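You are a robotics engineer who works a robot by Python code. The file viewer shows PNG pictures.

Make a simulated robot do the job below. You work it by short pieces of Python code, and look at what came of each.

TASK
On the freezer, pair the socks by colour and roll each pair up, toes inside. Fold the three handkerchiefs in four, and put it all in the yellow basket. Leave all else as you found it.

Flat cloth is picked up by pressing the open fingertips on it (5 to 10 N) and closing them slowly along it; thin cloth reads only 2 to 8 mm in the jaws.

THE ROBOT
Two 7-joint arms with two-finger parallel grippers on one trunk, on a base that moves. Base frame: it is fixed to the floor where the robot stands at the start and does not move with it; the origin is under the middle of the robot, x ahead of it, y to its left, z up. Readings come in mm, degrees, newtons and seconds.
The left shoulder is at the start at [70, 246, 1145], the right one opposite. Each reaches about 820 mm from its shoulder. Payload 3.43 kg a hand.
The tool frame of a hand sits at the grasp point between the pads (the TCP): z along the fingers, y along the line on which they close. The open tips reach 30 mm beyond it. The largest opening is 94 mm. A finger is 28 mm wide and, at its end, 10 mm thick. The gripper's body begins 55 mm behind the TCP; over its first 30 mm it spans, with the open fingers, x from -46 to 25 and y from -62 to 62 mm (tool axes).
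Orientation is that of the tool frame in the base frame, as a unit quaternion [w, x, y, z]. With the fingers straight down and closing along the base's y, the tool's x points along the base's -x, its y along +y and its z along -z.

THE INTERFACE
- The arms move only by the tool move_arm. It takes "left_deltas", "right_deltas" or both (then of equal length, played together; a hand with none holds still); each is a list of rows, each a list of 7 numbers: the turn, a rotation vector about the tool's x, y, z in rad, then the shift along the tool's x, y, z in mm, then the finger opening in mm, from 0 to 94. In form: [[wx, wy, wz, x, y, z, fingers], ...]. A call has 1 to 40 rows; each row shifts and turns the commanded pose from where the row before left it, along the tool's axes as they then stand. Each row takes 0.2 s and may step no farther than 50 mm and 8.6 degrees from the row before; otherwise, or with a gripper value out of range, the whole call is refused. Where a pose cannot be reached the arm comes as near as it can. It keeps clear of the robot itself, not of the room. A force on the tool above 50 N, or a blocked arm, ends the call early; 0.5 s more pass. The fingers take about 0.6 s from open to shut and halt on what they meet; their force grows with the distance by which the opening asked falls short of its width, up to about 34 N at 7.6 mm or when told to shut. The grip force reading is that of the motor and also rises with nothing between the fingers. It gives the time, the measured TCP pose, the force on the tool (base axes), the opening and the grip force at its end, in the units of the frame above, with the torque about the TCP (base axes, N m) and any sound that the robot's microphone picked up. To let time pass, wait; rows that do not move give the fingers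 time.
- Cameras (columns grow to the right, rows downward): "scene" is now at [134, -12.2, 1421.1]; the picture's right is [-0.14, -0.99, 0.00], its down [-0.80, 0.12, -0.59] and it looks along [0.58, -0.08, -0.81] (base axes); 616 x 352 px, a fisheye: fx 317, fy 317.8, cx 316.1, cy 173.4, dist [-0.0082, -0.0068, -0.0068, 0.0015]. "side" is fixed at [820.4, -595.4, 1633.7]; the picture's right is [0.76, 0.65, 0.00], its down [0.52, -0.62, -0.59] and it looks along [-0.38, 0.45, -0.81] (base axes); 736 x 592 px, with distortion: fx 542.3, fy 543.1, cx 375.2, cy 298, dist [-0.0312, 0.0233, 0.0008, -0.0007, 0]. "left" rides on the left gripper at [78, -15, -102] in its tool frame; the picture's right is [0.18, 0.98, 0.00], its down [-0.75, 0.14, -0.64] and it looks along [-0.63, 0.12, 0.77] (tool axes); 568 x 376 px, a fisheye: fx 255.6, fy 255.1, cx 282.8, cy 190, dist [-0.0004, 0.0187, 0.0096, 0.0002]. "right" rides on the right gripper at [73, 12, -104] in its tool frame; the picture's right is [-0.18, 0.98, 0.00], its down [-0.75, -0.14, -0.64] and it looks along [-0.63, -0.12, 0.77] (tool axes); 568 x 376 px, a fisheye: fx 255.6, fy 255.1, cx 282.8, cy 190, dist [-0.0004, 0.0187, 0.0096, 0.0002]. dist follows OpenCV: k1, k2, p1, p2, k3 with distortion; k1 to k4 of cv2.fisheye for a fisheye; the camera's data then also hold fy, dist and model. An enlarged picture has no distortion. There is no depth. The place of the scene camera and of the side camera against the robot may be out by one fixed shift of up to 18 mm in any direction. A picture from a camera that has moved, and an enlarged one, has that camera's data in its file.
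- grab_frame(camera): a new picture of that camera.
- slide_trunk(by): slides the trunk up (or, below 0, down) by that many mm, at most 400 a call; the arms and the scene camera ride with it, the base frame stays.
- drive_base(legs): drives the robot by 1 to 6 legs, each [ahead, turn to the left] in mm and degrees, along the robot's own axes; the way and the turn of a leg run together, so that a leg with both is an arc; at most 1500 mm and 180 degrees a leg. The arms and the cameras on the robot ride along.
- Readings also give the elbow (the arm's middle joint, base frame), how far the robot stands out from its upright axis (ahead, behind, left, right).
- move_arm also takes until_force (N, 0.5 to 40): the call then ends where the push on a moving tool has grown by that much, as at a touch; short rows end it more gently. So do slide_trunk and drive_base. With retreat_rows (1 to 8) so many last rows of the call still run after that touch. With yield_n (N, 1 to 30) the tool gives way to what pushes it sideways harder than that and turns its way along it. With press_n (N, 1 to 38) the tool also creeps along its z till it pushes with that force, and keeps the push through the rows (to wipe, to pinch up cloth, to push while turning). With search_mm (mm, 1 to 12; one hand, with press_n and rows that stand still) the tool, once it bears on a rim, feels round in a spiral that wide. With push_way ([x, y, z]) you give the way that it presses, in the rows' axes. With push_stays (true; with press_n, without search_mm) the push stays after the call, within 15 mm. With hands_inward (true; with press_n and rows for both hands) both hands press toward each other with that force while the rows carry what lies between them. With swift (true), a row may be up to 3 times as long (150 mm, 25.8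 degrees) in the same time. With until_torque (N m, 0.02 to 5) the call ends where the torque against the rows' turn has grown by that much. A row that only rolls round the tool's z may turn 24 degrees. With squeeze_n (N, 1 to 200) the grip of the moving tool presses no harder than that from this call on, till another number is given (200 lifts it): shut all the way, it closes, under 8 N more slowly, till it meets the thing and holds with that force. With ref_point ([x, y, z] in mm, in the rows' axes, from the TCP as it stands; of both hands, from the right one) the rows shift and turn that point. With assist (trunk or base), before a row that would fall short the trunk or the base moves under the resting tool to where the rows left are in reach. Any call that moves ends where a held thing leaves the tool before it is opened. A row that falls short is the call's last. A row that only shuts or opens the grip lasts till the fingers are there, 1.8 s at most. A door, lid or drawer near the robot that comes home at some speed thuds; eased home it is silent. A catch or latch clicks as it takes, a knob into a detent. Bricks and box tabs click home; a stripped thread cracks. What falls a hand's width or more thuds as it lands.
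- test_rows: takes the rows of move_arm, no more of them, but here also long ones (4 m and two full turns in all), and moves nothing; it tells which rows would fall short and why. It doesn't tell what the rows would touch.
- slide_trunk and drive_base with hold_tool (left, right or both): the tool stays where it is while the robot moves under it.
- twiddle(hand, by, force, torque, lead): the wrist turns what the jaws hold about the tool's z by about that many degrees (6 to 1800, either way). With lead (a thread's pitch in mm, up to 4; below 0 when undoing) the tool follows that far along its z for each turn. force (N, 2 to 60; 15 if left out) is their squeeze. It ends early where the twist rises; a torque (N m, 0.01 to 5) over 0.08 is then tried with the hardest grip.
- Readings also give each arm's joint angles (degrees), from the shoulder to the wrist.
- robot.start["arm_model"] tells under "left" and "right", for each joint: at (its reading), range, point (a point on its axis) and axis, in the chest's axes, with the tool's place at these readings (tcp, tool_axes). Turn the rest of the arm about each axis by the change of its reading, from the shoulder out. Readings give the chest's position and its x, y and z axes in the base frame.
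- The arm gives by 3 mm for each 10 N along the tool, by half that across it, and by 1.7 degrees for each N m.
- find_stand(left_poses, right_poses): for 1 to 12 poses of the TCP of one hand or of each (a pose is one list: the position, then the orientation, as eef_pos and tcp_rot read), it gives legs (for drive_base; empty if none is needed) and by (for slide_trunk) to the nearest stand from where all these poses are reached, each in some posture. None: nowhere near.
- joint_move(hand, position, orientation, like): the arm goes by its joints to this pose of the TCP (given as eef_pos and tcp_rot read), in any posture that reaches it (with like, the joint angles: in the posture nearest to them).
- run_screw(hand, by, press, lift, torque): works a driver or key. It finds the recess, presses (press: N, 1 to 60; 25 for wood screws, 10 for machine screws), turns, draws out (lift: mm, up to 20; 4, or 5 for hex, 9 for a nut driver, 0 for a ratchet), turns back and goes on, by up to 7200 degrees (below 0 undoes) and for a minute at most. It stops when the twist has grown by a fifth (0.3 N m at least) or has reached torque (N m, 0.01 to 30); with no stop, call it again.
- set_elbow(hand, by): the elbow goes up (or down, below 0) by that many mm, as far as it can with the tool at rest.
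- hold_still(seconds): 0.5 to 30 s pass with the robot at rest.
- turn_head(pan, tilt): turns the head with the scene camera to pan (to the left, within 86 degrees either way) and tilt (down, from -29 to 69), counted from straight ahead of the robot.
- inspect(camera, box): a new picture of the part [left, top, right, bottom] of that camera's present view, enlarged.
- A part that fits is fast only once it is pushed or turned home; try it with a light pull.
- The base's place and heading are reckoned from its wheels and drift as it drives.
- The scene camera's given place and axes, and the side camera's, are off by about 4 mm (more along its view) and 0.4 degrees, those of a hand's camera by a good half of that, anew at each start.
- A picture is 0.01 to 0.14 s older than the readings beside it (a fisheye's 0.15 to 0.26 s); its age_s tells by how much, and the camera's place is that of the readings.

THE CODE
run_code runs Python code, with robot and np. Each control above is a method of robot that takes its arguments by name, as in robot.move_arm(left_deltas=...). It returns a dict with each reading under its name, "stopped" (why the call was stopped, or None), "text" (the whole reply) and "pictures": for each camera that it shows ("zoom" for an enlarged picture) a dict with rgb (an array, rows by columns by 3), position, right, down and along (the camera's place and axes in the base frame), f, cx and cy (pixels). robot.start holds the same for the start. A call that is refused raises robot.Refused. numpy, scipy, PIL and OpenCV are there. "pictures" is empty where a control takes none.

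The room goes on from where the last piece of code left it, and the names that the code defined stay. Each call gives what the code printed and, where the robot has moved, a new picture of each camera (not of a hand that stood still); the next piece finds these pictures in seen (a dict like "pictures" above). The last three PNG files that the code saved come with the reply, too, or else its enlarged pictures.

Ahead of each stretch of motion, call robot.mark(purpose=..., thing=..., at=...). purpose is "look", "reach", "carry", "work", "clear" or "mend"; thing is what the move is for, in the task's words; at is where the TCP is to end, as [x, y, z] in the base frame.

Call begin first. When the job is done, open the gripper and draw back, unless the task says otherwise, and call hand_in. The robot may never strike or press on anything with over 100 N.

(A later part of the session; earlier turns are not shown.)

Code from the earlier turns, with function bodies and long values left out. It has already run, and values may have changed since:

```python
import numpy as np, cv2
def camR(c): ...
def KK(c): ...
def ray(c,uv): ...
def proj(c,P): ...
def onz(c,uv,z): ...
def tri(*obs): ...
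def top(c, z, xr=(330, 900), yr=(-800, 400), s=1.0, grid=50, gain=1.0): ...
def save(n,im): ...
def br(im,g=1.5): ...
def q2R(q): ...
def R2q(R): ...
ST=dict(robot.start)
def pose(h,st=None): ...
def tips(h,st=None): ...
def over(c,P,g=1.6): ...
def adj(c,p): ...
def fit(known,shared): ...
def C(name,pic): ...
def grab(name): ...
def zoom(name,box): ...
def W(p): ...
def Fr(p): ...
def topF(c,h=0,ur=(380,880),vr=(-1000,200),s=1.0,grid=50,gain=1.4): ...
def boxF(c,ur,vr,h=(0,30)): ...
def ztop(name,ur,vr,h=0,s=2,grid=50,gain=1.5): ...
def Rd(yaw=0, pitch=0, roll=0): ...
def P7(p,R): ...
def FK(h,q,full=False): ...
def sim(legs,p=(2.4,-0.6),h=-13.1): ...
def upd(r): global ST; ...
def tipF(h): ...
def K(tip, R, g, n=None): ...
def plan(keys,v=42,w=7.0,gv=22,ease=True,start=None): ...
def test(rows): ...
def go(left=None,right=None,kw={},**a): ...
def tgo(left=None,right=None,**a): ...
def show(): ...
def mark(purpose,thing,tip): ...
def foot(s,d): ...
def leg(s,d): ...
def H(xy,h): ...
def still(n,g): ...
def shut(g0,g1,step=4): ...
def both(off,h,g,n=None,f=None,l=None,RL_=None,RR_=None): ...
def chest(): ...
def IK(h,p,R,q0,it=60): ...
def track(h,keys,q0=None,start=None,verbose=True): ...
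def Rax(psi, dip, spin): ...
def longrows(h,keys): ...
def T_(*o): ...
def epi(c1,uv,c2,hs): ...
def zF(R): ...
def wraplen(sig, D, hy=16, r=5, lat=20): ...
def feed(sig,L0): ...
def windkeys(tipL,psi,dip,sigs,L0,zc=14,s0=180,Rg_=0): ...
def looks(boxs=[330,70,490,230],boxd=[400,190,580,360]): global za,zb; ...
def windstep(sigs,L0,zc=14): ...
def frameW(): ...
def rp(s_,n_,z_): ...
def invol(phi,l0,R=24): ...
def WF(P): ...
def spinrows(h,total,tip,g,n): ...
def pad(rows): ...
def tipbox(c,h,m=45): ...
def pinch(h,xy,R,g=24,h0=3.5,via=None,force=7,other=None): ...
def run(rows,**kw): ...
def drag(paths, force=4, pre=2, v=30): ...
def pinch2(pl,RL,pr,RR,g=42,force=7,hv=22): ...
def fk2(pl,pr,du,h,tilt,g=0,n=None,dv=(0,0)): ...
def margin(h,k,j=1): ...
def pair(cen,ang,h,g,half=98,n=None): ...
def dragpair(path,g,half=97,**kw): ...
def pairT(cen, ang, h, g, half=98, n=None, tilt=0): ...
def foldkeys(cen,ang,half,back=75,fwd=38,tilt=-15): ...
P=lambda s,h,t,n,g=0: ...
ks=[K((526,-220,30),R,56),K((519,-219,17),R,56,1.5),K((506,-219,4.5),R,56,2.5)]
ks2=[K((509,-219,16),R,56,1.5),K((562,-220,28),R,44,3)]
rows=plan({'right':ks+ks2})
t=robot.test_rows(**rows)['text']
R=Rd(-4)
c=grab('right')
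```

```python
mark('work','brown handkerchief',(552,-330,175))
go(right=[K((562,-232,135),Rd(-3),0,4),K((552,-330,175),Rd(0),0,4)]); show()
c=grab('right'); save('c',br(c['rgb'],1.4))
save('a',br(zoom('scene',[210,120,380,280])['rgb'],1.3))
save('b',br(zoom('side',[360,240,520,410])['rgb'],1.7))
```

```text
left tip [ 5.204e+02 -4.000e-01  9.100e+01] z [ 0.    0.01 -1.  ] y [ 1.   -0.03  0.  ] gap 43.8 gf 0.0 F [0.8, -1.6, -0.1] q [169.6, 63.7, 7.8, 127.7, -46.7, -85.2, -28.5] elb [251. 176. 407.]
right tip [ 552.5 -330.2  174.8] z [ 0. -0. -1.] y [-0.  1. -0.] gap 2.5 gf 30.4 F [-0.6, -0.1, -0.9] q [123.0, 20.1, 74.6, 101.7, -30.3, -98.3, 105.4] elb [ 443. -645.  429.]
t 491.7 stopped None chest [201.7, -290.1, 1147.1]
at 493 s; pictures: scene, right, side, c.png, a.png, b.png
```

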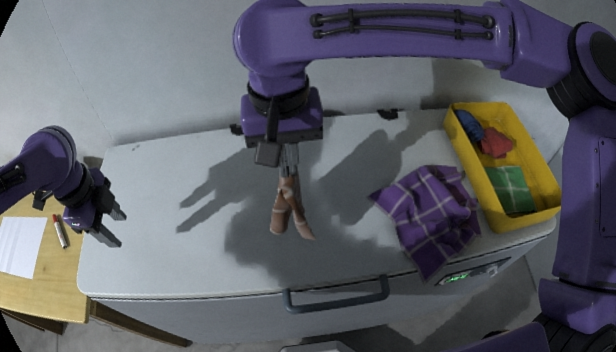

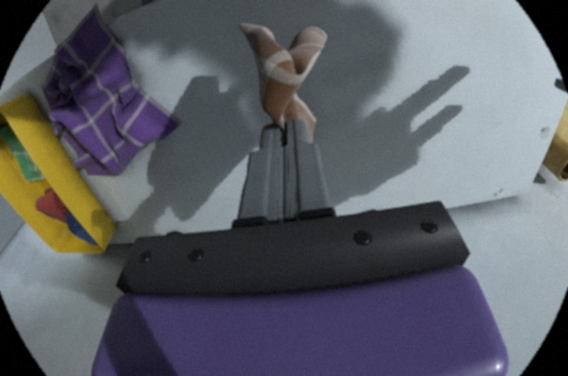

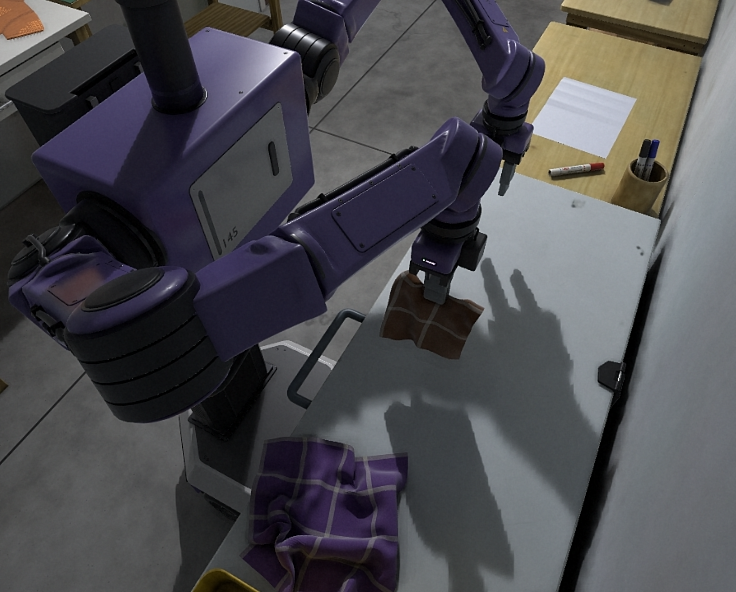

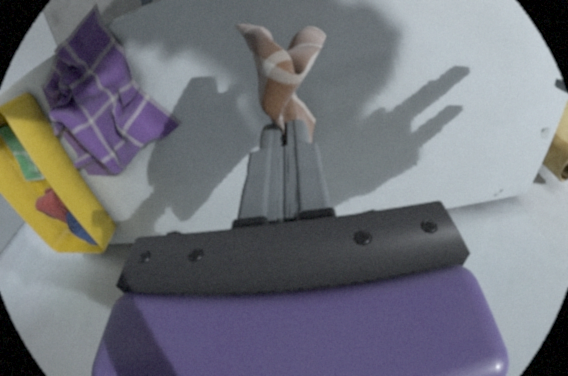

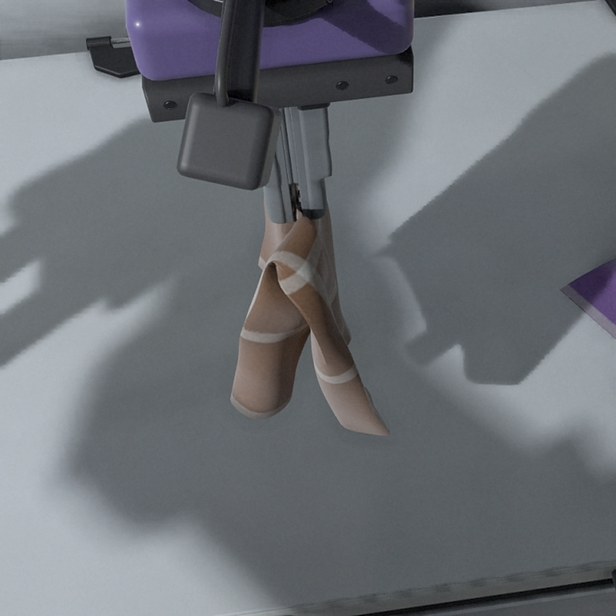

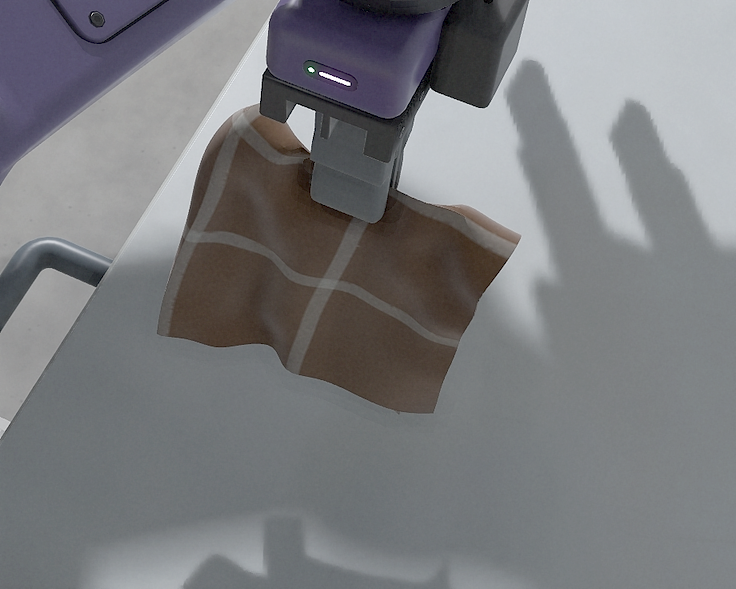

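```python
R=Rd(0)
mark('carry','brown handkerchief',(545,-866,19))
r1=plan({'right':[K((547,-540,182),R,0,6),K((545,-715,170),R,0,5),K((545,-768,136),R,0,3),K((545,-806,88),R,0,3),K((545,-841,46),R,0,3),K((545,-866,21),R,0,3)]})
t=robot.test_rows(**r1)['text'];print(t,len(r1['right_deltas']))
if 'every row' in t:
    run(r1); show()
    c=grab('right'); save('c',br(c['rgb'],1.7))
    save('a',br(zoom('scene',[455,130,565,240])['rgb'],1.4))
```

```text
every row is in reach 24
left tip [520.3  -0.7  91.1] z [ 0.01  0.   -1.  ] y [ 1.   -0.03  0.01] gap 43.8 gf 0.1 F [0.6, -1.8, -0.1] q [169.6, 63.7, 7.8, 127.7, -46.8, -85.2, -28.5] elb [251. 176. 407.]
right tip [ 545.6 -866.1   19.4] z [-0.  0. -1.] y [-0.  1.  0.] gap 2.5 gf 30.3 F [-0.1, 0.0, -0.1] q [127.4, 95.6, 48.5, 98.6, -61.0, -104.5, 37.4] elb [ 211. -865.  263.]
t 497.8 stopped None chest [201.6, -290.6, 1147.3]
at 498 s; pictures: scene, right, side, c.png, a.png
```

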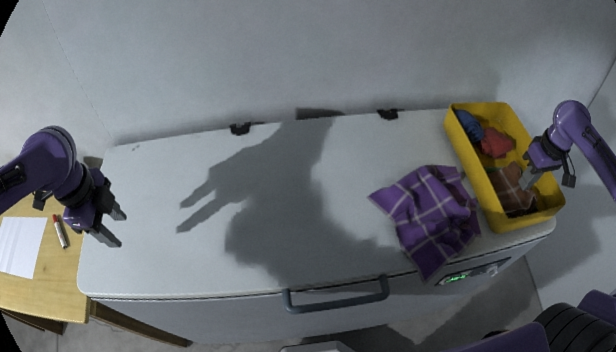

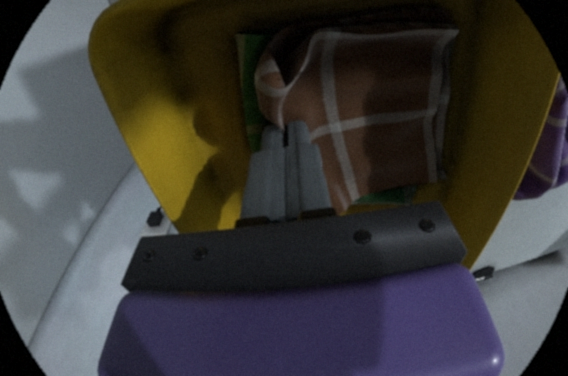

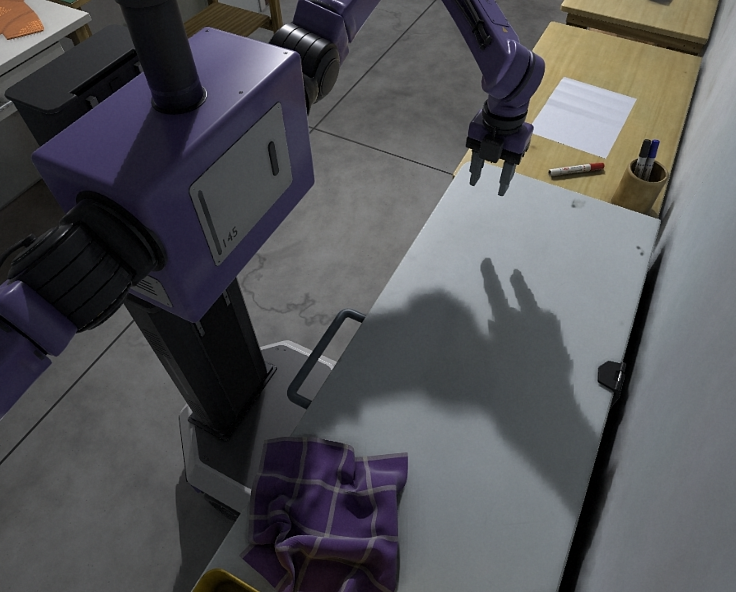

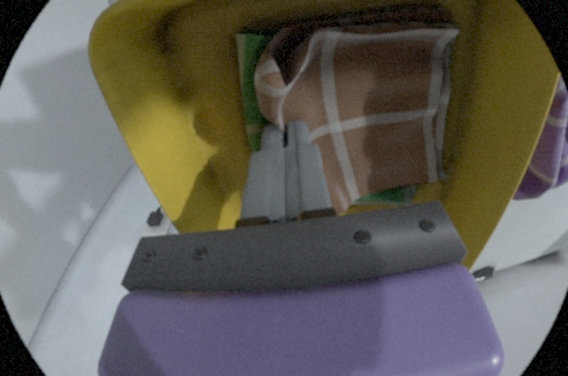

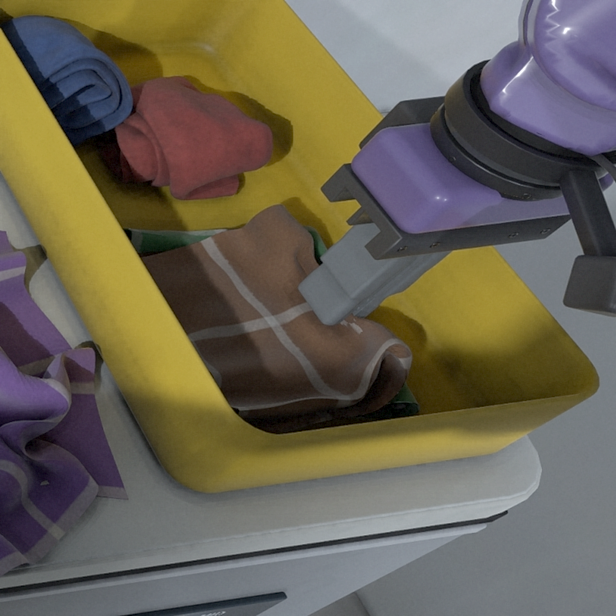

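```python
R=Rd(0)
mark('clear','brown handkerchief',(540,-850,100))
go(right=[K((545,-873,15),R,0,2),K((545,-873,15),R,26,3),K((545,-876,48),R,28,2.5),K((540,-850,100),R,28,3)]); show()
c=grab('right'); save('c',br(zoom('right',[170,0,420,200])['rgb'],1.8)); save('b',topF(c,12,(430,700),(-950,-700),3,gain=2))
save('a',br(zoom('scene',[455,130,565,240])['rgb'],1.4))
```

```text
left tip [520.2  -0.6  91.1] z [ 0.    0.01 -1.  ] y [ 1.   -0.03  0.  ] gap 43.8 gf 0.1 F [0.4, -1.5, -0.4] q [169.6, 63.7, 7.9, 127.7, -46.8, -85.2, -28.5] elb [251. 176. 407.]
right tip [ 539.6 -850.7  100.3] z [ 0.  0. -1.] y [-0.  1.  0.] gap 28.1 gf 0.1 F [0.2, -0.7, 0.0] q [131.2, 96.6, 57.9, 102.7, -49.1, -123.7, 50.5] elb [ 208. -865.  265.]
t 500.9 stopped None chest [201.5, -290.5, 1147.3]
at 501 s; pictures: scene, right, side, c.png, b.png, a.png
```

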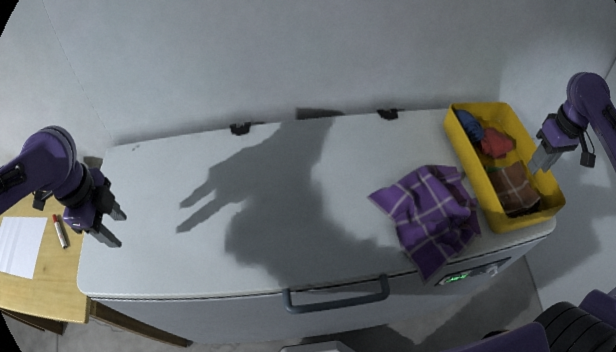

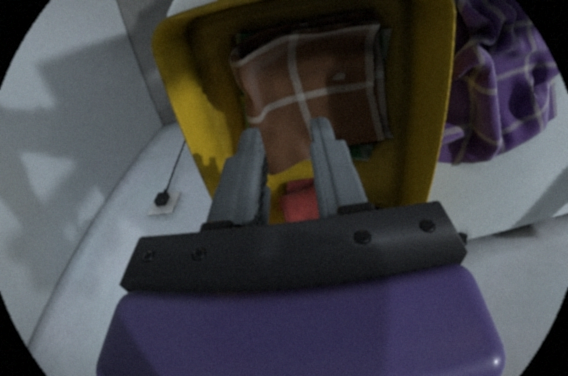

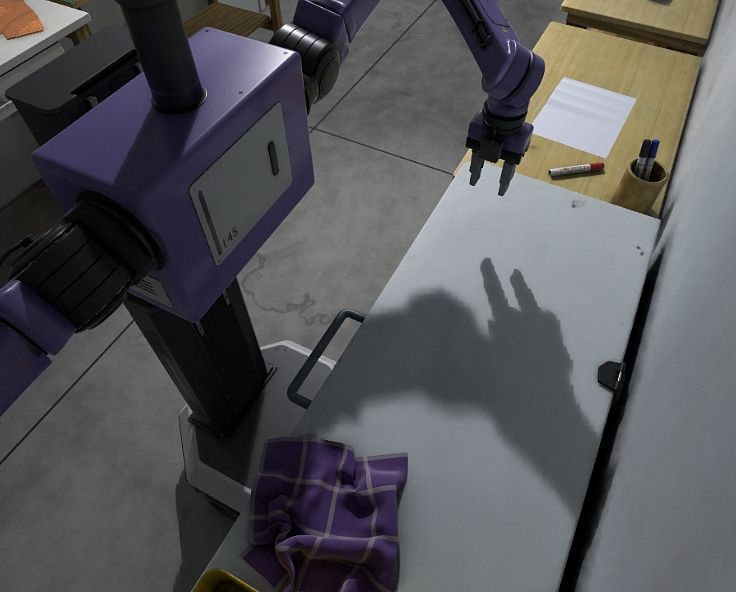

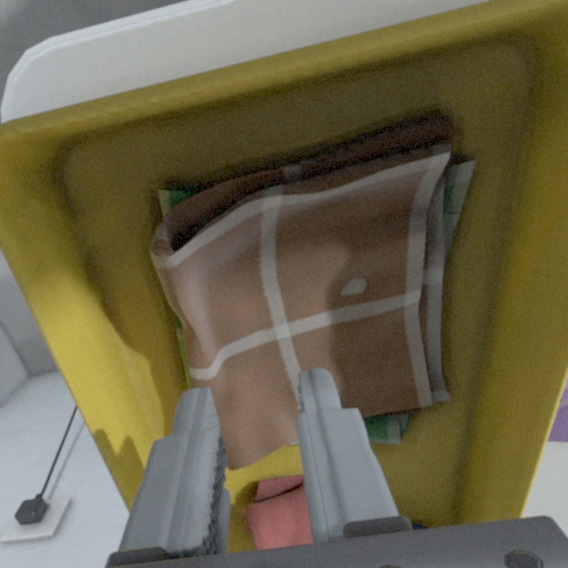

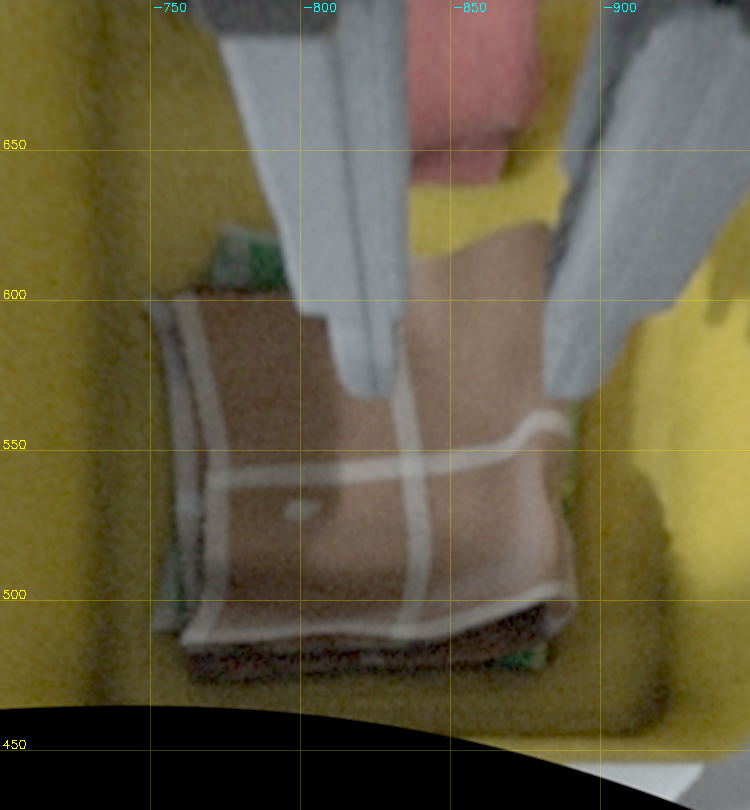

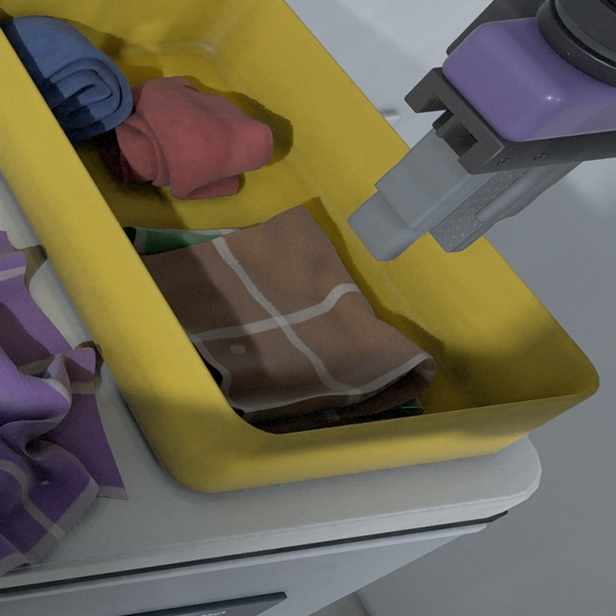

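```python
za=zoom('scene',[455,130,565,240]); zr=zoom('right',[170,0,420,200])
for a,b in [((432,356),(166,256)),((352,290),(203,374)),((312,203),(232,468)),((280,322),(282,331)),((347,396),(272,200))]:
    print(T_([(za,a),(zr,b)]) if False else tri([za,zr],[a,b]) if False else None, end=' ')
save('a',ztop('scene',(350,720),(-780,-440),2,2.8,gain=1.6))
save('b',ztop('side',(350,720),(-780,-440),2,2.8,gain=2.0))
```

```text
None None None None None
at 501 s; pictures: a.png, b.png
```

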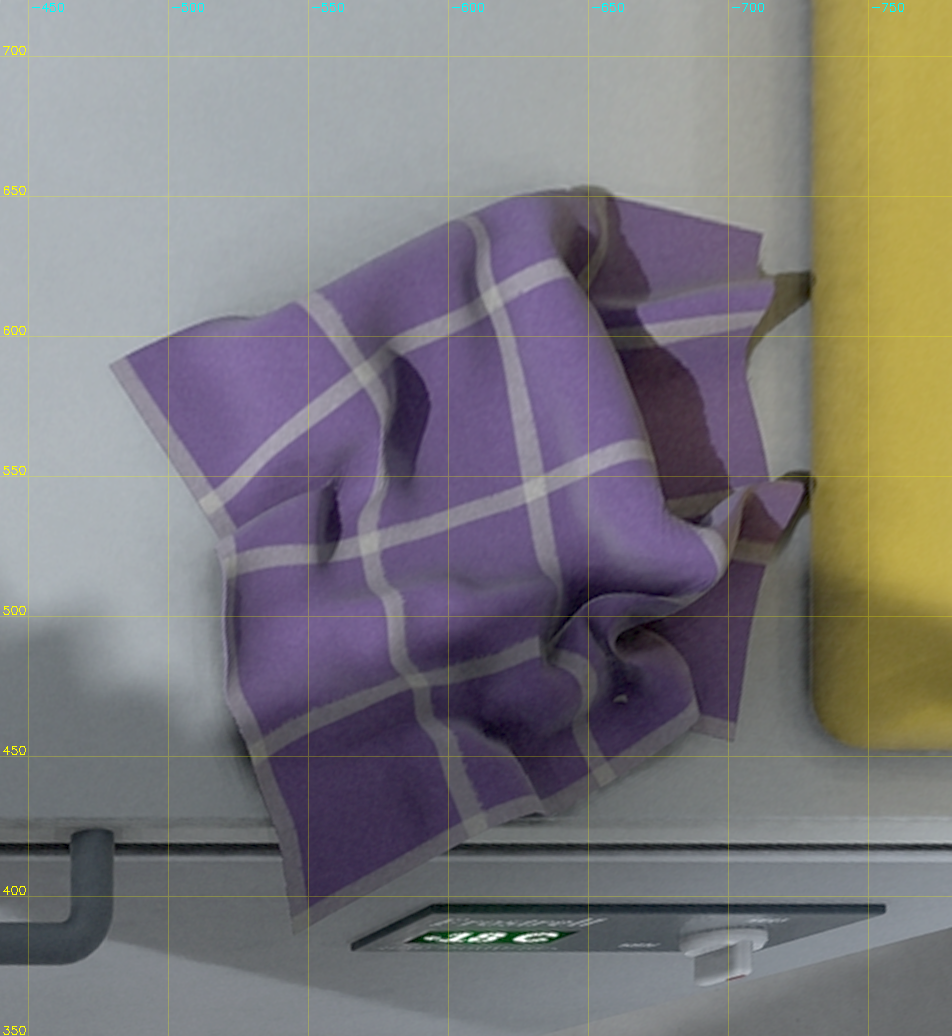

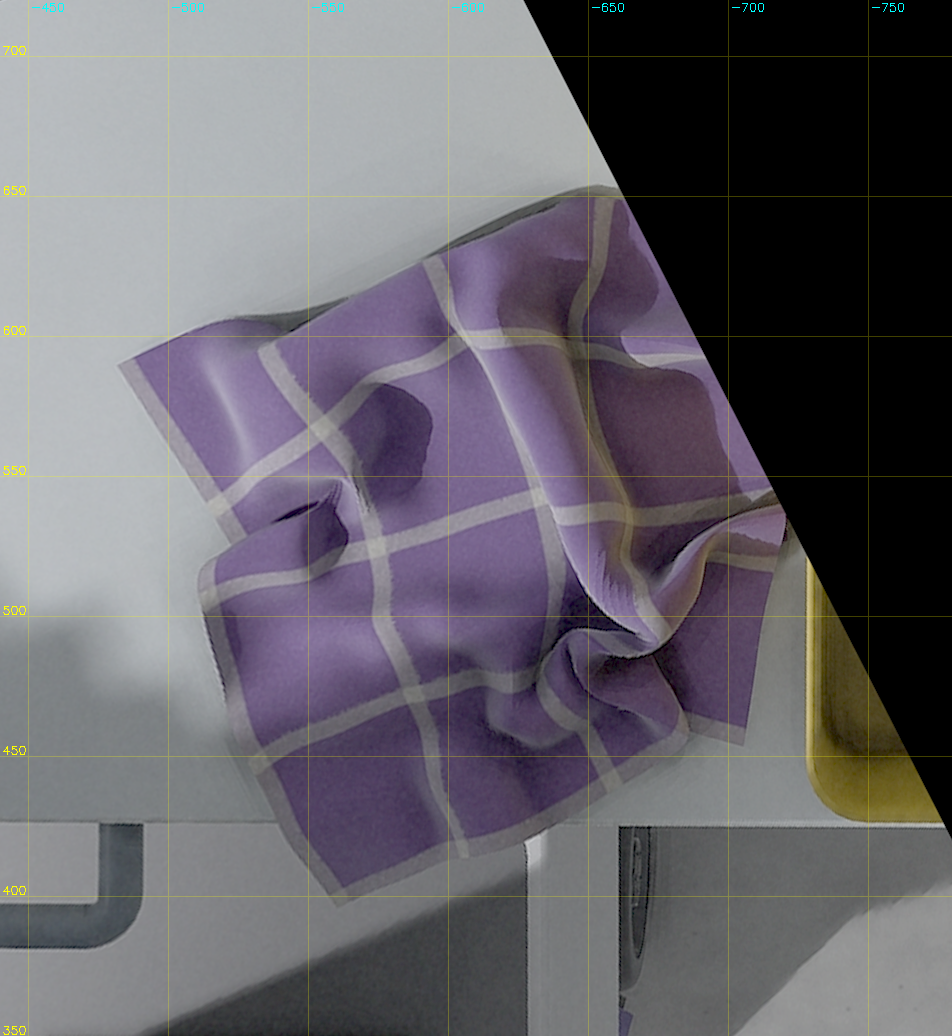

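```python
for a,b in [((425,354),(170,259)),((352,290),(203,374)),((312,203),(232,468)),((280,322),(282,331)),((347,396),(272,200))]:
    T_((za,a),(zr,b))
```

```text
[ 498.8 -877.8   39.4] [0.2, 0.2]
[ 553.6 -880.1   24.3] [1.7, 1.7]
[ 603.3 -874.1   43.3] [0.2, 0.2]
[ 544.2 -836.9   12.1] [0.9, 0.9]
[ 487.6 -834.1   24.6] [0.5, 0.5]
at 501 s; pictures: none, as the robot has not moved
```

```python
R=Rd(90)
mark('work','brown handkerchief',(549,-884,9))
ks=[K((548,-860,92),Rd(75),88),K((549,-868,52),R,92,2),K((549,-876,30),R,92,2),K((549,-884,13),R,92,2.5)]
ks2=[K((549,-882,40),R,92,2),K((552,-845,105),Rd(88),70,3)]
rows=plan({'right':ks+ks2}); t=robot.test_rows(**rows)['text']; print(t); track('right',ks)
if 'every row' in t:
    go(right=ks); show(); run({'right_deltas':still(4,92)},press_n=5); show()
    mark('clear','brown handkerchief',(552,-845,105))
    go(right=ks2); show()
    zr=zoom('right',[130,0,440,260]); save('c',br(zr['rgb'],1.8))
    za=zoom('scene',[455,130,565,240]); save('a',br(za['rgb'],1.4))
```

```text
every row is in reach
right [ 548. -860.   92.] [ 135.   95.   53.  100.  -51. -121.  -28.] err 0.001 elb [ 215. -865.  268.]
right [ 549. -868.   52.] [ 133.   95.   48.   98.  -57. -112.  -49.] err 0.0 elb [ 213. -865.  264.]
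right [ 549. -876.   30.] [ 132.   95.   46.   97.  -60. -107.  -53.] err 0.001 elb [ 213. -864.  263.]
right [ 549. -884.   13.] [ 131.   95.   44.   95.  -62. -103.  -56.] err 0.001 elb [ 215. -864.  264.]
left tip [ 5.203e+02 -5.000e-01  9.100e+01] z [ 0.01  0.   -1.  ] y [ 1.   -0.03  0.01] gap 43.8 gf 0.0 F [0.9, -1.3, 0.2] q [169.6, 63.7, 7.8, 127.7, -46.8, -85.2, -28.5] elb [251. 176. 407.]
right tip [ 549.4 -882.9   13.4] z [-0. -0. -1.] y [-1.  0.  0.] gap 92.1 gf 0.0 F [4.3, -1.8, 3.2] q [130.4, 94.6, 44.3, 94.9, -61.6, -102.5, -56.0] elb [ 216. -865.  265.]
t 505.0 stopped None chest [201.5, -290.3, 1147.4]
left tip [520.2  -0.6  91. ] z [ 0.    0.01 -1.  ] y [ 1.   -0.03  0.  ] gap 43.8 gf 0.0 F [1.0, -1.3, 0.1] q [169.6, 63.7, 7.8, 127.7, -46.8, -85.2, -28.5] elb [251. 176. 407.]
right tip [ 549.1 -883.7   11.1] z [ 0.  0. -1.] y [-1.  0.  0.] gap 92.1 gf 0.1 F [3.5, -1.2, 1.8] q [130.3, 94.6, 44.1, 94.7, -61.7, -102.0, -56.3] elb [ 216. -865.  264.]
t 506.1 stopped None chest [201.5, -290.4, 1147.3]
left tip [520.2  -0.7  91.1] z [ 0.    0.01 -1.  ] y [ 1.   -0.03  0.  ] gap 43.8 gf 0.1 F [0.7, -1.4, -0.1] q [169.6, 63.7, 7.9, 127.7, -46.8, -85.2, -28.5] elb [251. 176. 407.]
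right tip [ 552.  -844.9  104.9] z [-0. -0. -1.] y [-1.    0.03  0.  ] gap 70.0 gf 0.1 F [3.9, -1.3, 0.0] q [134.8, 93.4, 53.7, 101.0, -48.4, -122.7, -37.0] elb [ 221. -865.  275.]
t 507.8 stopped None chest [201.7, -290.6, 1147.3]
at 508 s; pictures: scene, right, side, c.png, a.png
```

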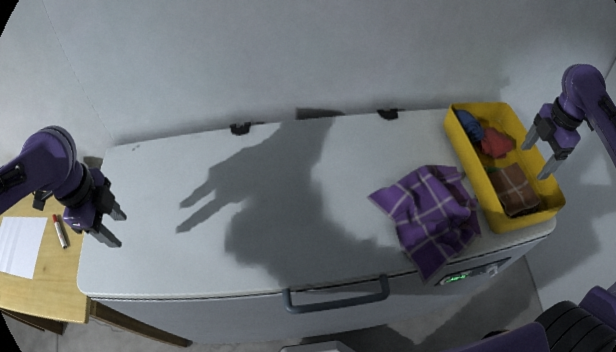

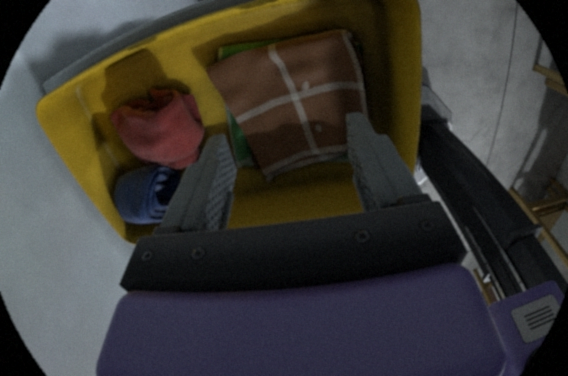

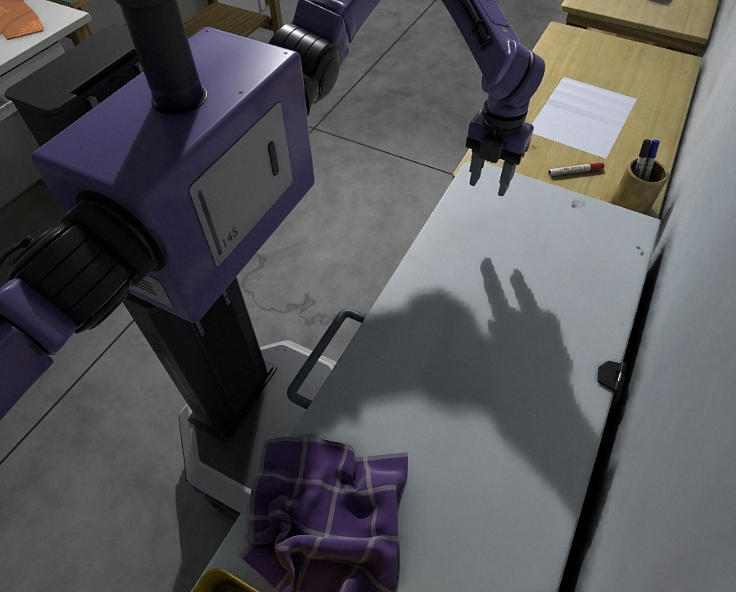

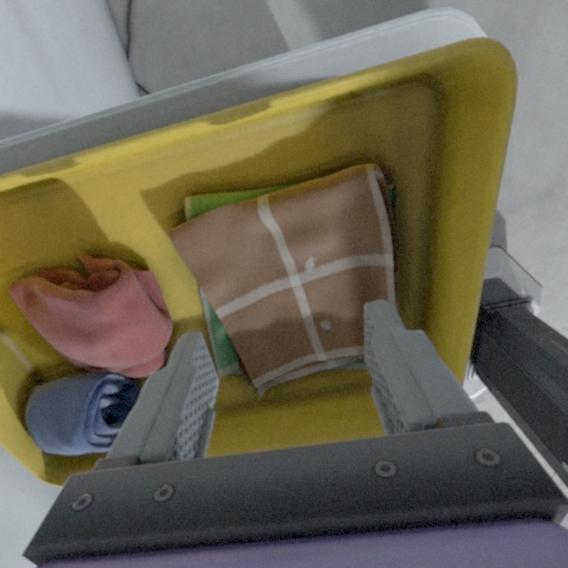

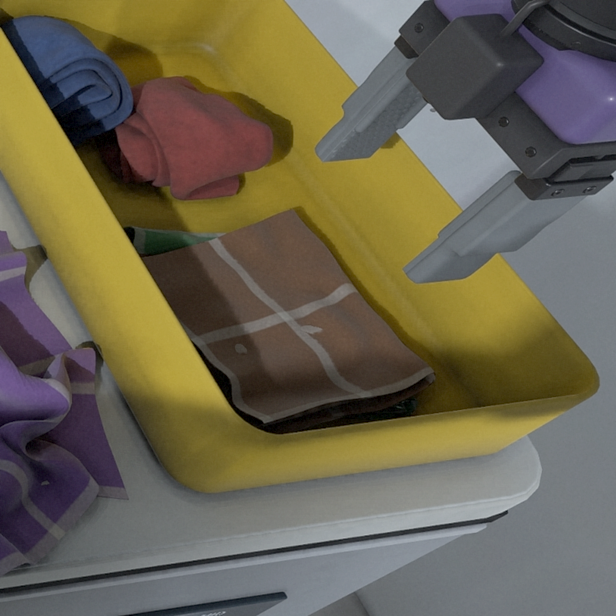

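```python
R=Rd(95)
mark('reach','purple handkerchief',(582,-507,2))
ks=[K((565,-700,120),Rd(92),30),K((580,-525,70),R,4),K((582,-507,25),R,4,2),K((582,-507,4.5),R,4,2)]
rows=plan({'right':ks}); t=robot.test_rows(**rows)['text']; print(t)
if 'every row' in t:
    run(rows); show()
    mark('work','purple handkerchief',(700,-285,2))
    drag({'right':[((640,-408),R,4),((700,-285),R,4)]},force=4.5,pre=4,v=26); show()
    save('a',ztop('scene',(390,850),(-720,-180),2,1.8,gain=1.6))
    save('b',ztop('side',(390,850),(-720,-180),2,1.8,gain=2.0))
    c=grab('right'); save('c',br(c['rgb'],1.4))
```

```text
every row is in reach
left tip [ 5.203e+02 -5.000e-01  9.100e+01] z [ 0.    0.01 -1.  ] y [ 1.   -0.03  0.  ] gap 43.8 gf 0.1 F [1.1, -1.4, 0.1] q [169.5, 63.7, 7.8, 127.7, -46.8, -85.1, -28.5] elb [251. 176. 407.]
right tip [ 583.  -506.3    4.9] z [-0.  0. -1.] y [-1.   -0.09  0.  ] gap 4.0 gf 0.1 F [3.7, -1.6, 0.2] q [112.4, 46.5, 55.1, 114.1, -60.1, -79.7, -10.5] elb [ 410. -767.  350.]
t 510.9 stopped None chest [201.6, -290.3, 1147.6]
left tip [519.8  -0.7  91.3] z [ 0.01  0.01 -1.  ] y [ 1.   -0.03  0.  ] gap 43.8 gf 0.0 F [0.4, -1.4, -0.2] q [169.5, 63.7, 7.9, 127.8, -46.9, -85.1, -28.5] elb [251. 176. 407.]
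right tip [ 700.7 -285.2    1.9] z [ 0.  0. -1.] y [-1.   -0.08 -0.  ] gap 4.0 gf 0.0 F [3.3, -3.6, 5.0] q [98.7, -3.6, 61.9, 55.8, -40.8, -85.6, -16.4] elb [ 489. -528.  312.]
t 514.5 stopped None chest [201.0, -290.8, 1147.6]
at 515 s; pictures: scene, right, side, a.png, b.png, c.png
```

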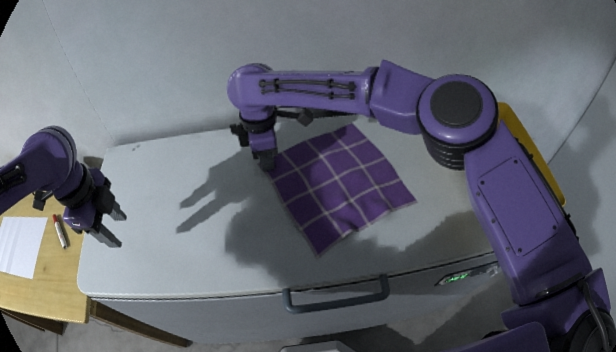

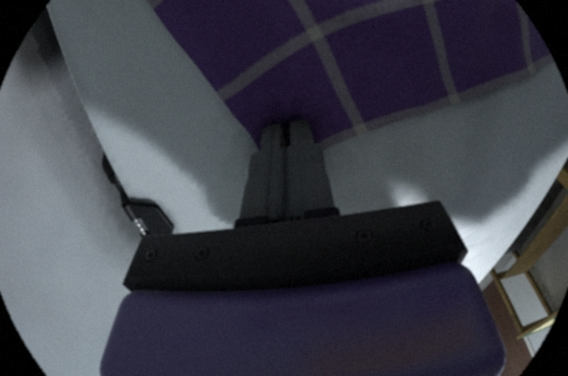

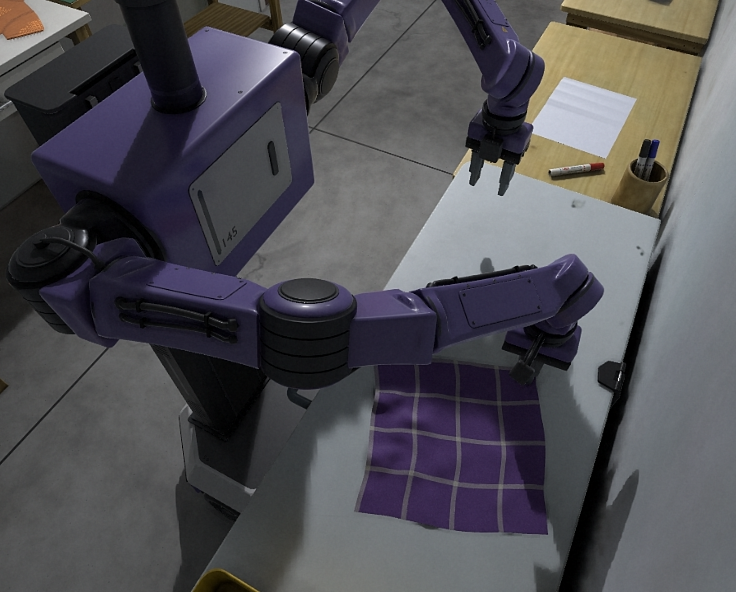

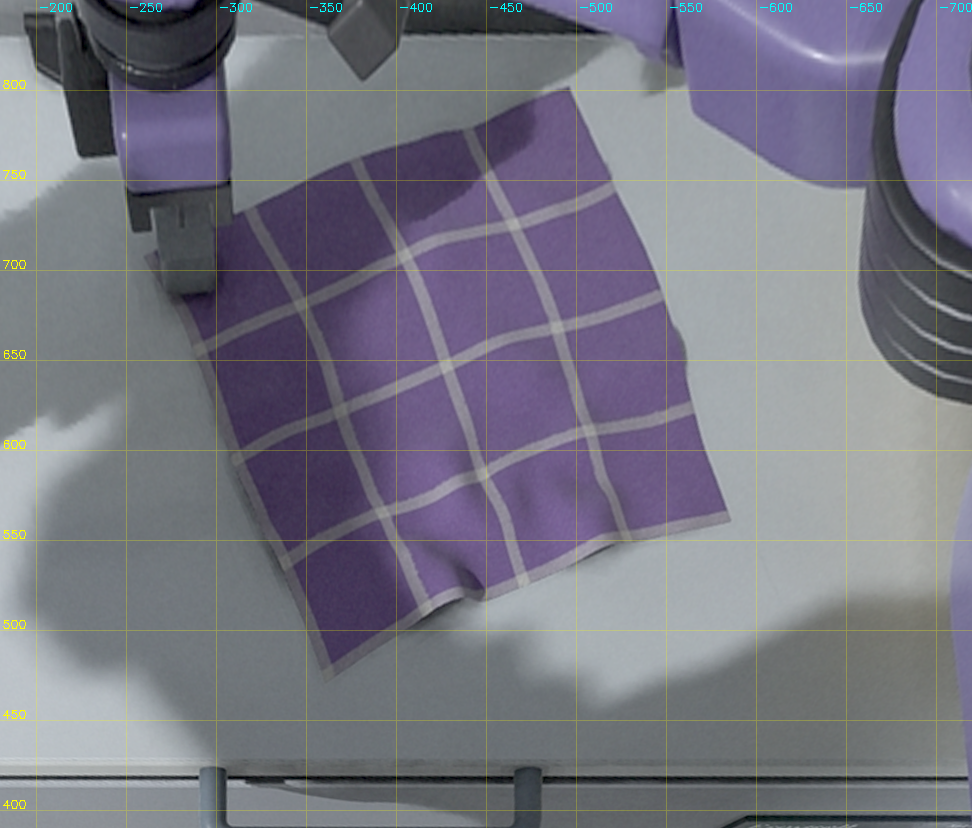

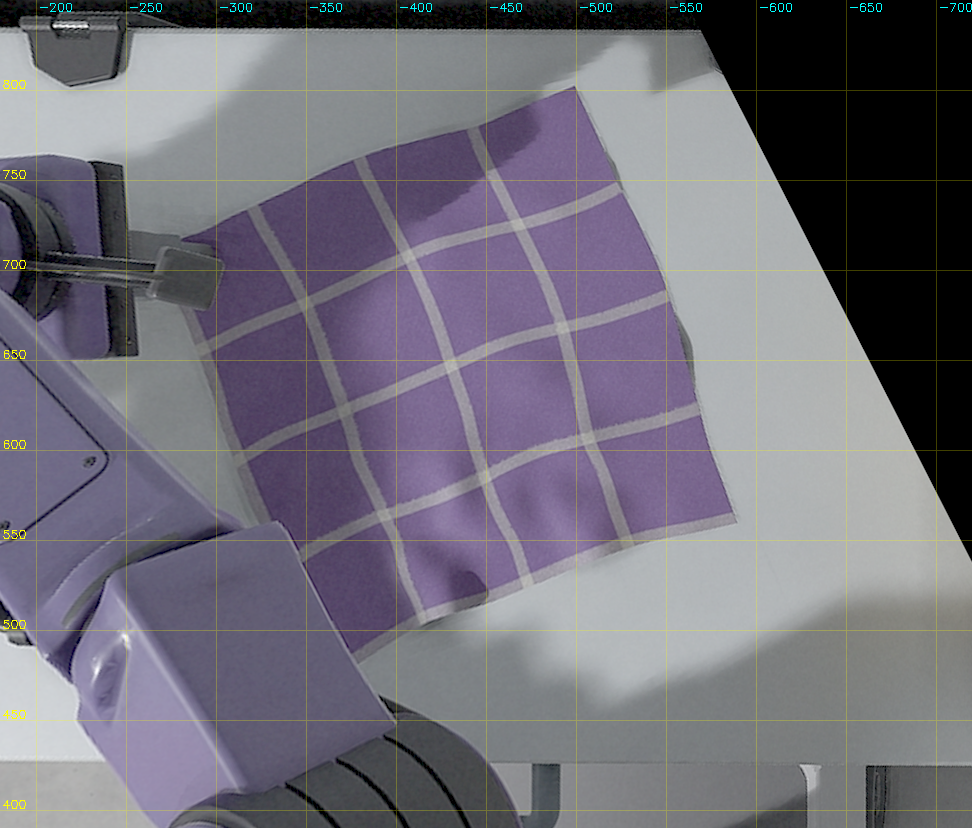

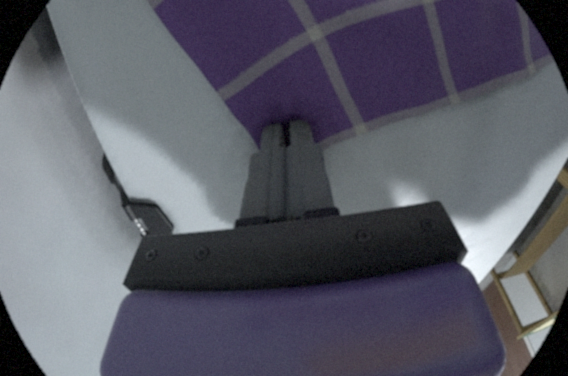

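```python
pl=(603.5,-340);pr=(675.5,-527)
L=[K((525,-15,88),Rd(-90),44,1.5),K((575,-215,60),Rd(-76),44,5),K(H(pl,24),Rd(-66),44,4),K(H(pl,5),Rd(-66),44,2)]
Rr=[K((699,-293,20),Rd(95),10,1.5),K((685,-440,45),Rd(103),40,5),K(H(pr,24),Rd(108),44,4),K(H(pr,5),Rd(108),44,2)]
rows=plan({'left':L,'right':Rr}); t=robot.test_rows(**rows)['text']; print(t,len(rows['left_deltas']))
track('left',L);track('right',Rr)
def toolmap(h,hh=1.5,s=7,gain=1.8):
    # top view in the hand's own axes: columns along the closing line, rows along the pad
    c=zoom(h,[200,60,380,220]); p,R=pose(h); tip=p+30*R[:,2]; tip[2]=W(np.array([0,0,hh]))[2]
    ys=np.arange(-40,40,1/s);xs=np.arange(40,-30,-1/s);Y,X=np.meshgrid(ys,xs)
    P=tip+X.ravel()[:,None]*R[:,0]+Y.ravel()[:,None]*R[:,1]; uv=proj(c,P).astype(np.float32)
    im=br(cv2.remap(np.ascontiguousarray(c['rgb']),uv[:,0].reshape(X.shape),uv[:,1].reshape(X.shape),cv2.INTER_CUBIC),gain);ov=im.copy()
    for y in range(-30,31,5): cv2.line(ov,(int((y+40)*s),0),(int((y+40)*s),im.shape[0]),(255,0,0) if y==0 else (255,255,0),1)
    for x in (-14,0,14): cv2.line(ov,(0,int((40-x)*s)),(im.shape[1],int((40-x)*s)),(0,255,255),1)
    im=cv2.addWeighted(ov,0.4,im,0.6,0)
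    for y in range(-30,31,10): cv2.putText(im,str(y),(int((y+40)*s)+2,12),0,0.45,(255,255,0),1)
    return im
if 'every row' in t:
    mark('reach','purple handkerchief',(675,-527,2))
    run(rows); show()
    save('c',np.concatenate([toolmap('left'),toolmap('right')],1))
```

```text
every row is in reach 14
left [525. -15.  88.] [167.  51.   6. 127. -43. -73. -33.] err 0.0 elb [267. 143. 455.]
left [ 575. -215.   60.] [144.  11.  30. 112. -23. -53. -15.] err 0.002 elb [389. -41. 499.]
left [ 603. -340.   24.] [132.  -9.  36.  91. -14. -55.  -0.] err 0.0 elb [ 427. -145.  452.]
left [ 603. -340.    5.] [129. -10.  34.  90. -15. -53.  -1.] err 0.0 elb [ 433. -150.  442.]
right [ 699. -293.   20.] [101.  -1.  62.  59. -40. -87. -16.] err 0.0 elb [ 487. -539.  325.]
right [ 685. -440.   45.] [109.  26.  61.  85. -45. -86. -26.] err 0.0 elb [ 464. -675.  359.]
right [ 675. -527.   24.] [109.  39.  59.  92. -51. -84. -37.] err 0.0 elb [ 434. -737.  345.]
right [ 675. -527.    5.] [107.  39.  58.  91. -53. -82. -38.] err 0.0 elb [ 437. -736.  337.]
left tip [ 603.3 -340.1    5.6] z [-0. -0. -1.] y [ 0.92  0.4  -0.01] gap 43.8 gf 0.1 F [0.9, -1.0, 0.4] q [122.6, -1.5, 43.6, 90.5, -30.5, -59.9, 11.3] elb [ 455. -109.  419.]
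right tip [ 675.9 -527.1    3.3] z [ 0. -0. -1.] y [-0.95 -0.31 -0.  ] gap 43.2 gf 0.1 F [4.8, -1.7, 0.1] q [106.8, 39.1, 58.2, 91.7, -53.7, -82.0, -37.6] elb [ 438. -736.  336.]
t 517.8 stopped None chest [201.8, -290.4, 1146.3]
at 518 s; pictures: scene, right, left, side, c.png
```

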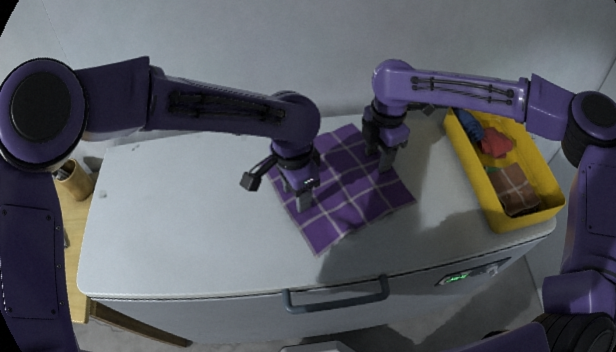

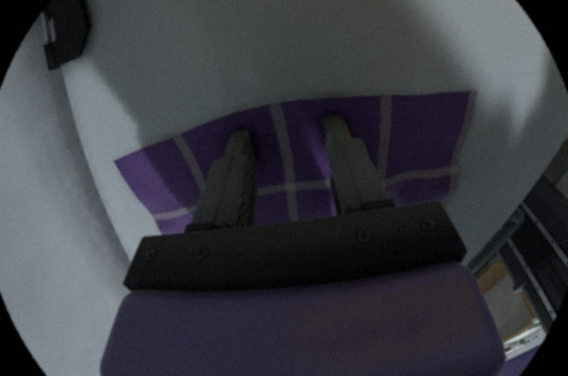

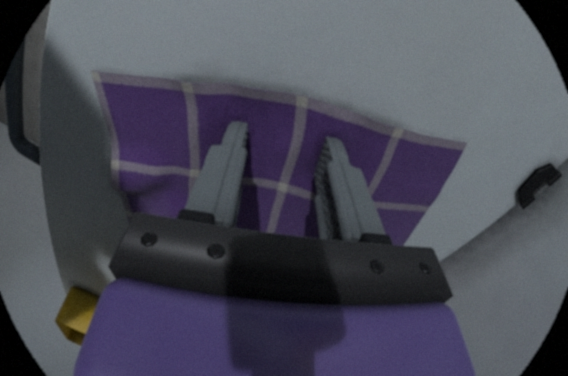

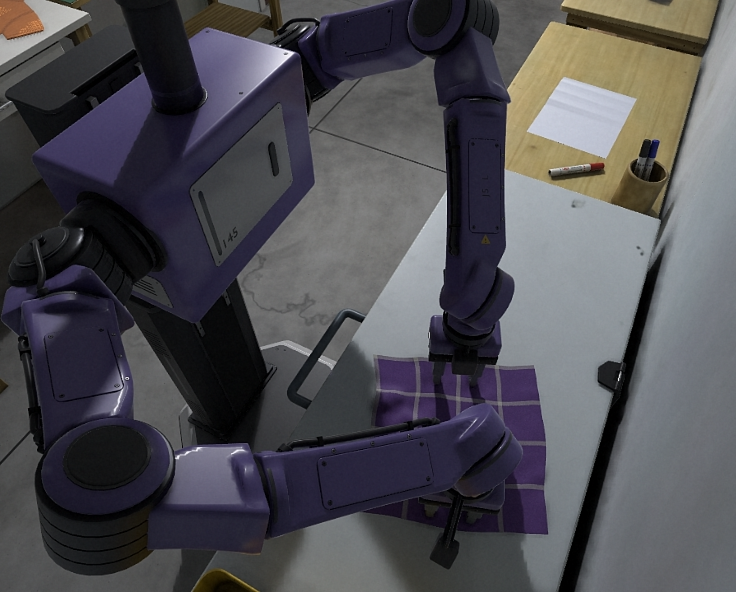

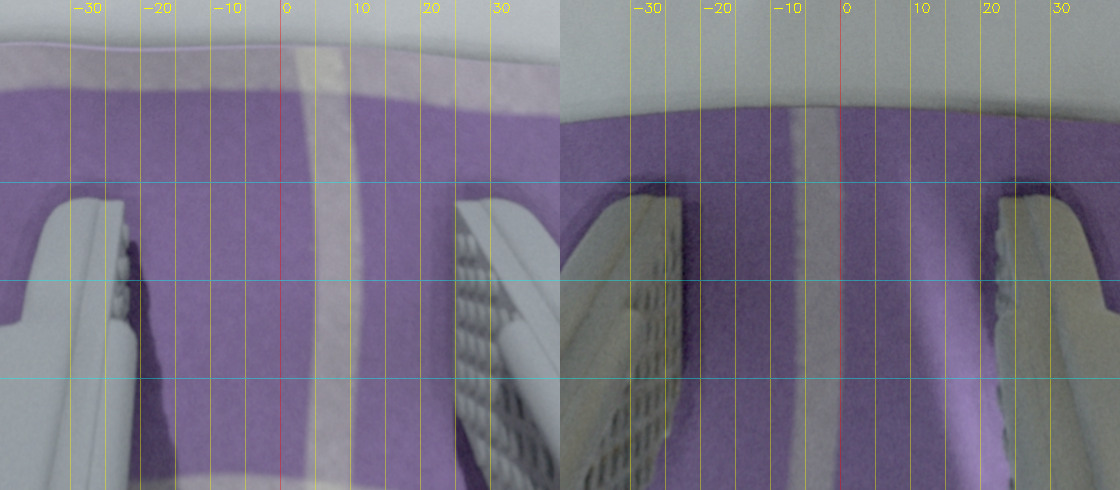

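```python
go(left=[K((607,-338.4,4.5),Rd(-66),44,1)])
mark('work','purple handkerchief',(676,-527,2))
rs=still(3,44)+shut(44,0,3.5)+still(1,0)
run({'left_deltas':rs,'right_deltas':rs},press_n=7); show()
c0=(tipF('left')[:2]+tipF('right')[:2])/2; half=np.linalg.norm(tipF('left')[:2]-tipF('right')[:2])/2+0.7; print(c0,half)
cen=np.array([600.,-335]);ANG=-4
nn=np.array([np.cos(np.radians(ANG)),-np.sin(np.radians(ANG))])
P=lambda s,h,t,n,g=0:pairT(cen+s*nn,ANG,h,g,half,n,t)
ks=[pairT(c0,-20,70,0,half,4),pairT(c0+[10,25],-15,135,0,half,3),P(72,142,0,5)]
rows=plan({'left':[k[0] for k in ks],'right':[k[1] for k in ks]}); t=robot.test_rows(**rows)['text']; print(t)
if 'every row' in t and max(ST['left_finger_gap'],ST['right_finger_gap'])<4 and min(ST['left_finger_gap'],ST['right_finger_gap'])>1:
    mark('work','purple handkerchief',(679,-430,142))
    run(rows); show()
save('a',br(zoom('scene',[210,90,400,240])['rgb'],1.3))
save('b',br(zoom('left',[180,40,400,230])['rgb'],1.5))
save('c',br(zoom('right',[180,40,400,230])['rgb'],1.7))
```

```text
left tip [ 606.5 -338.6    1.1] z [ 0.  0. -1.] y [0.91 0.41 0.  ] gap 1.9 gf 34.0 F [2.0, -0.9, 6.4] q [122.1, -2.3, 42.8, 89.5, -30.5, -59.5, 11.2] elb [ 455. -112.  416.]
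right tip [ 675.4 -526.2    1.7] z [ 0. -0. -1.] y [-0.95 -0.32 -0.  ] gap 1.9 gf 34.7 F [4.5, -0.3, 7.5] q [106.7, 38.8, 57.9, 91.3, -53.4, -81.4, -38.5] elb [ 439. -735.  336.]
t 524.6 stopped None chest [200.4, -290.5, 1146.4]
[ 640.95543933 -432.42765735] 100.63481451454469
every row is in reach
left tip [ 665.4 -229.4  138.1] z [-0.01  0.   -1.  ] y [ 1.    0.07 -0.01] gap 1.9 gf 34.0 F [0.7, -1.6, 0.2] q [130.4, 18.0, 47.7, 86.7, -23.2, -84.3, -15.3] elb [427. -11. 449.]
right tip [ 679.5 -431.5  139.1] z [-0.  0. -1.] y [-1.   -0.06  0.  ] gap 1.9 gf 34.1 F [4.1, -2.1, -0.8] q [121.0, 23.8, 59.9, 83.9, -31.2, -94.3, -15.8] elb [ 447. -667.  411.]
t 527.8 stopped None chest [201.8, -290.8, 1146.6]
at 529 s; pictures: scene, right, left, side, a.png, b.png, c.png
```

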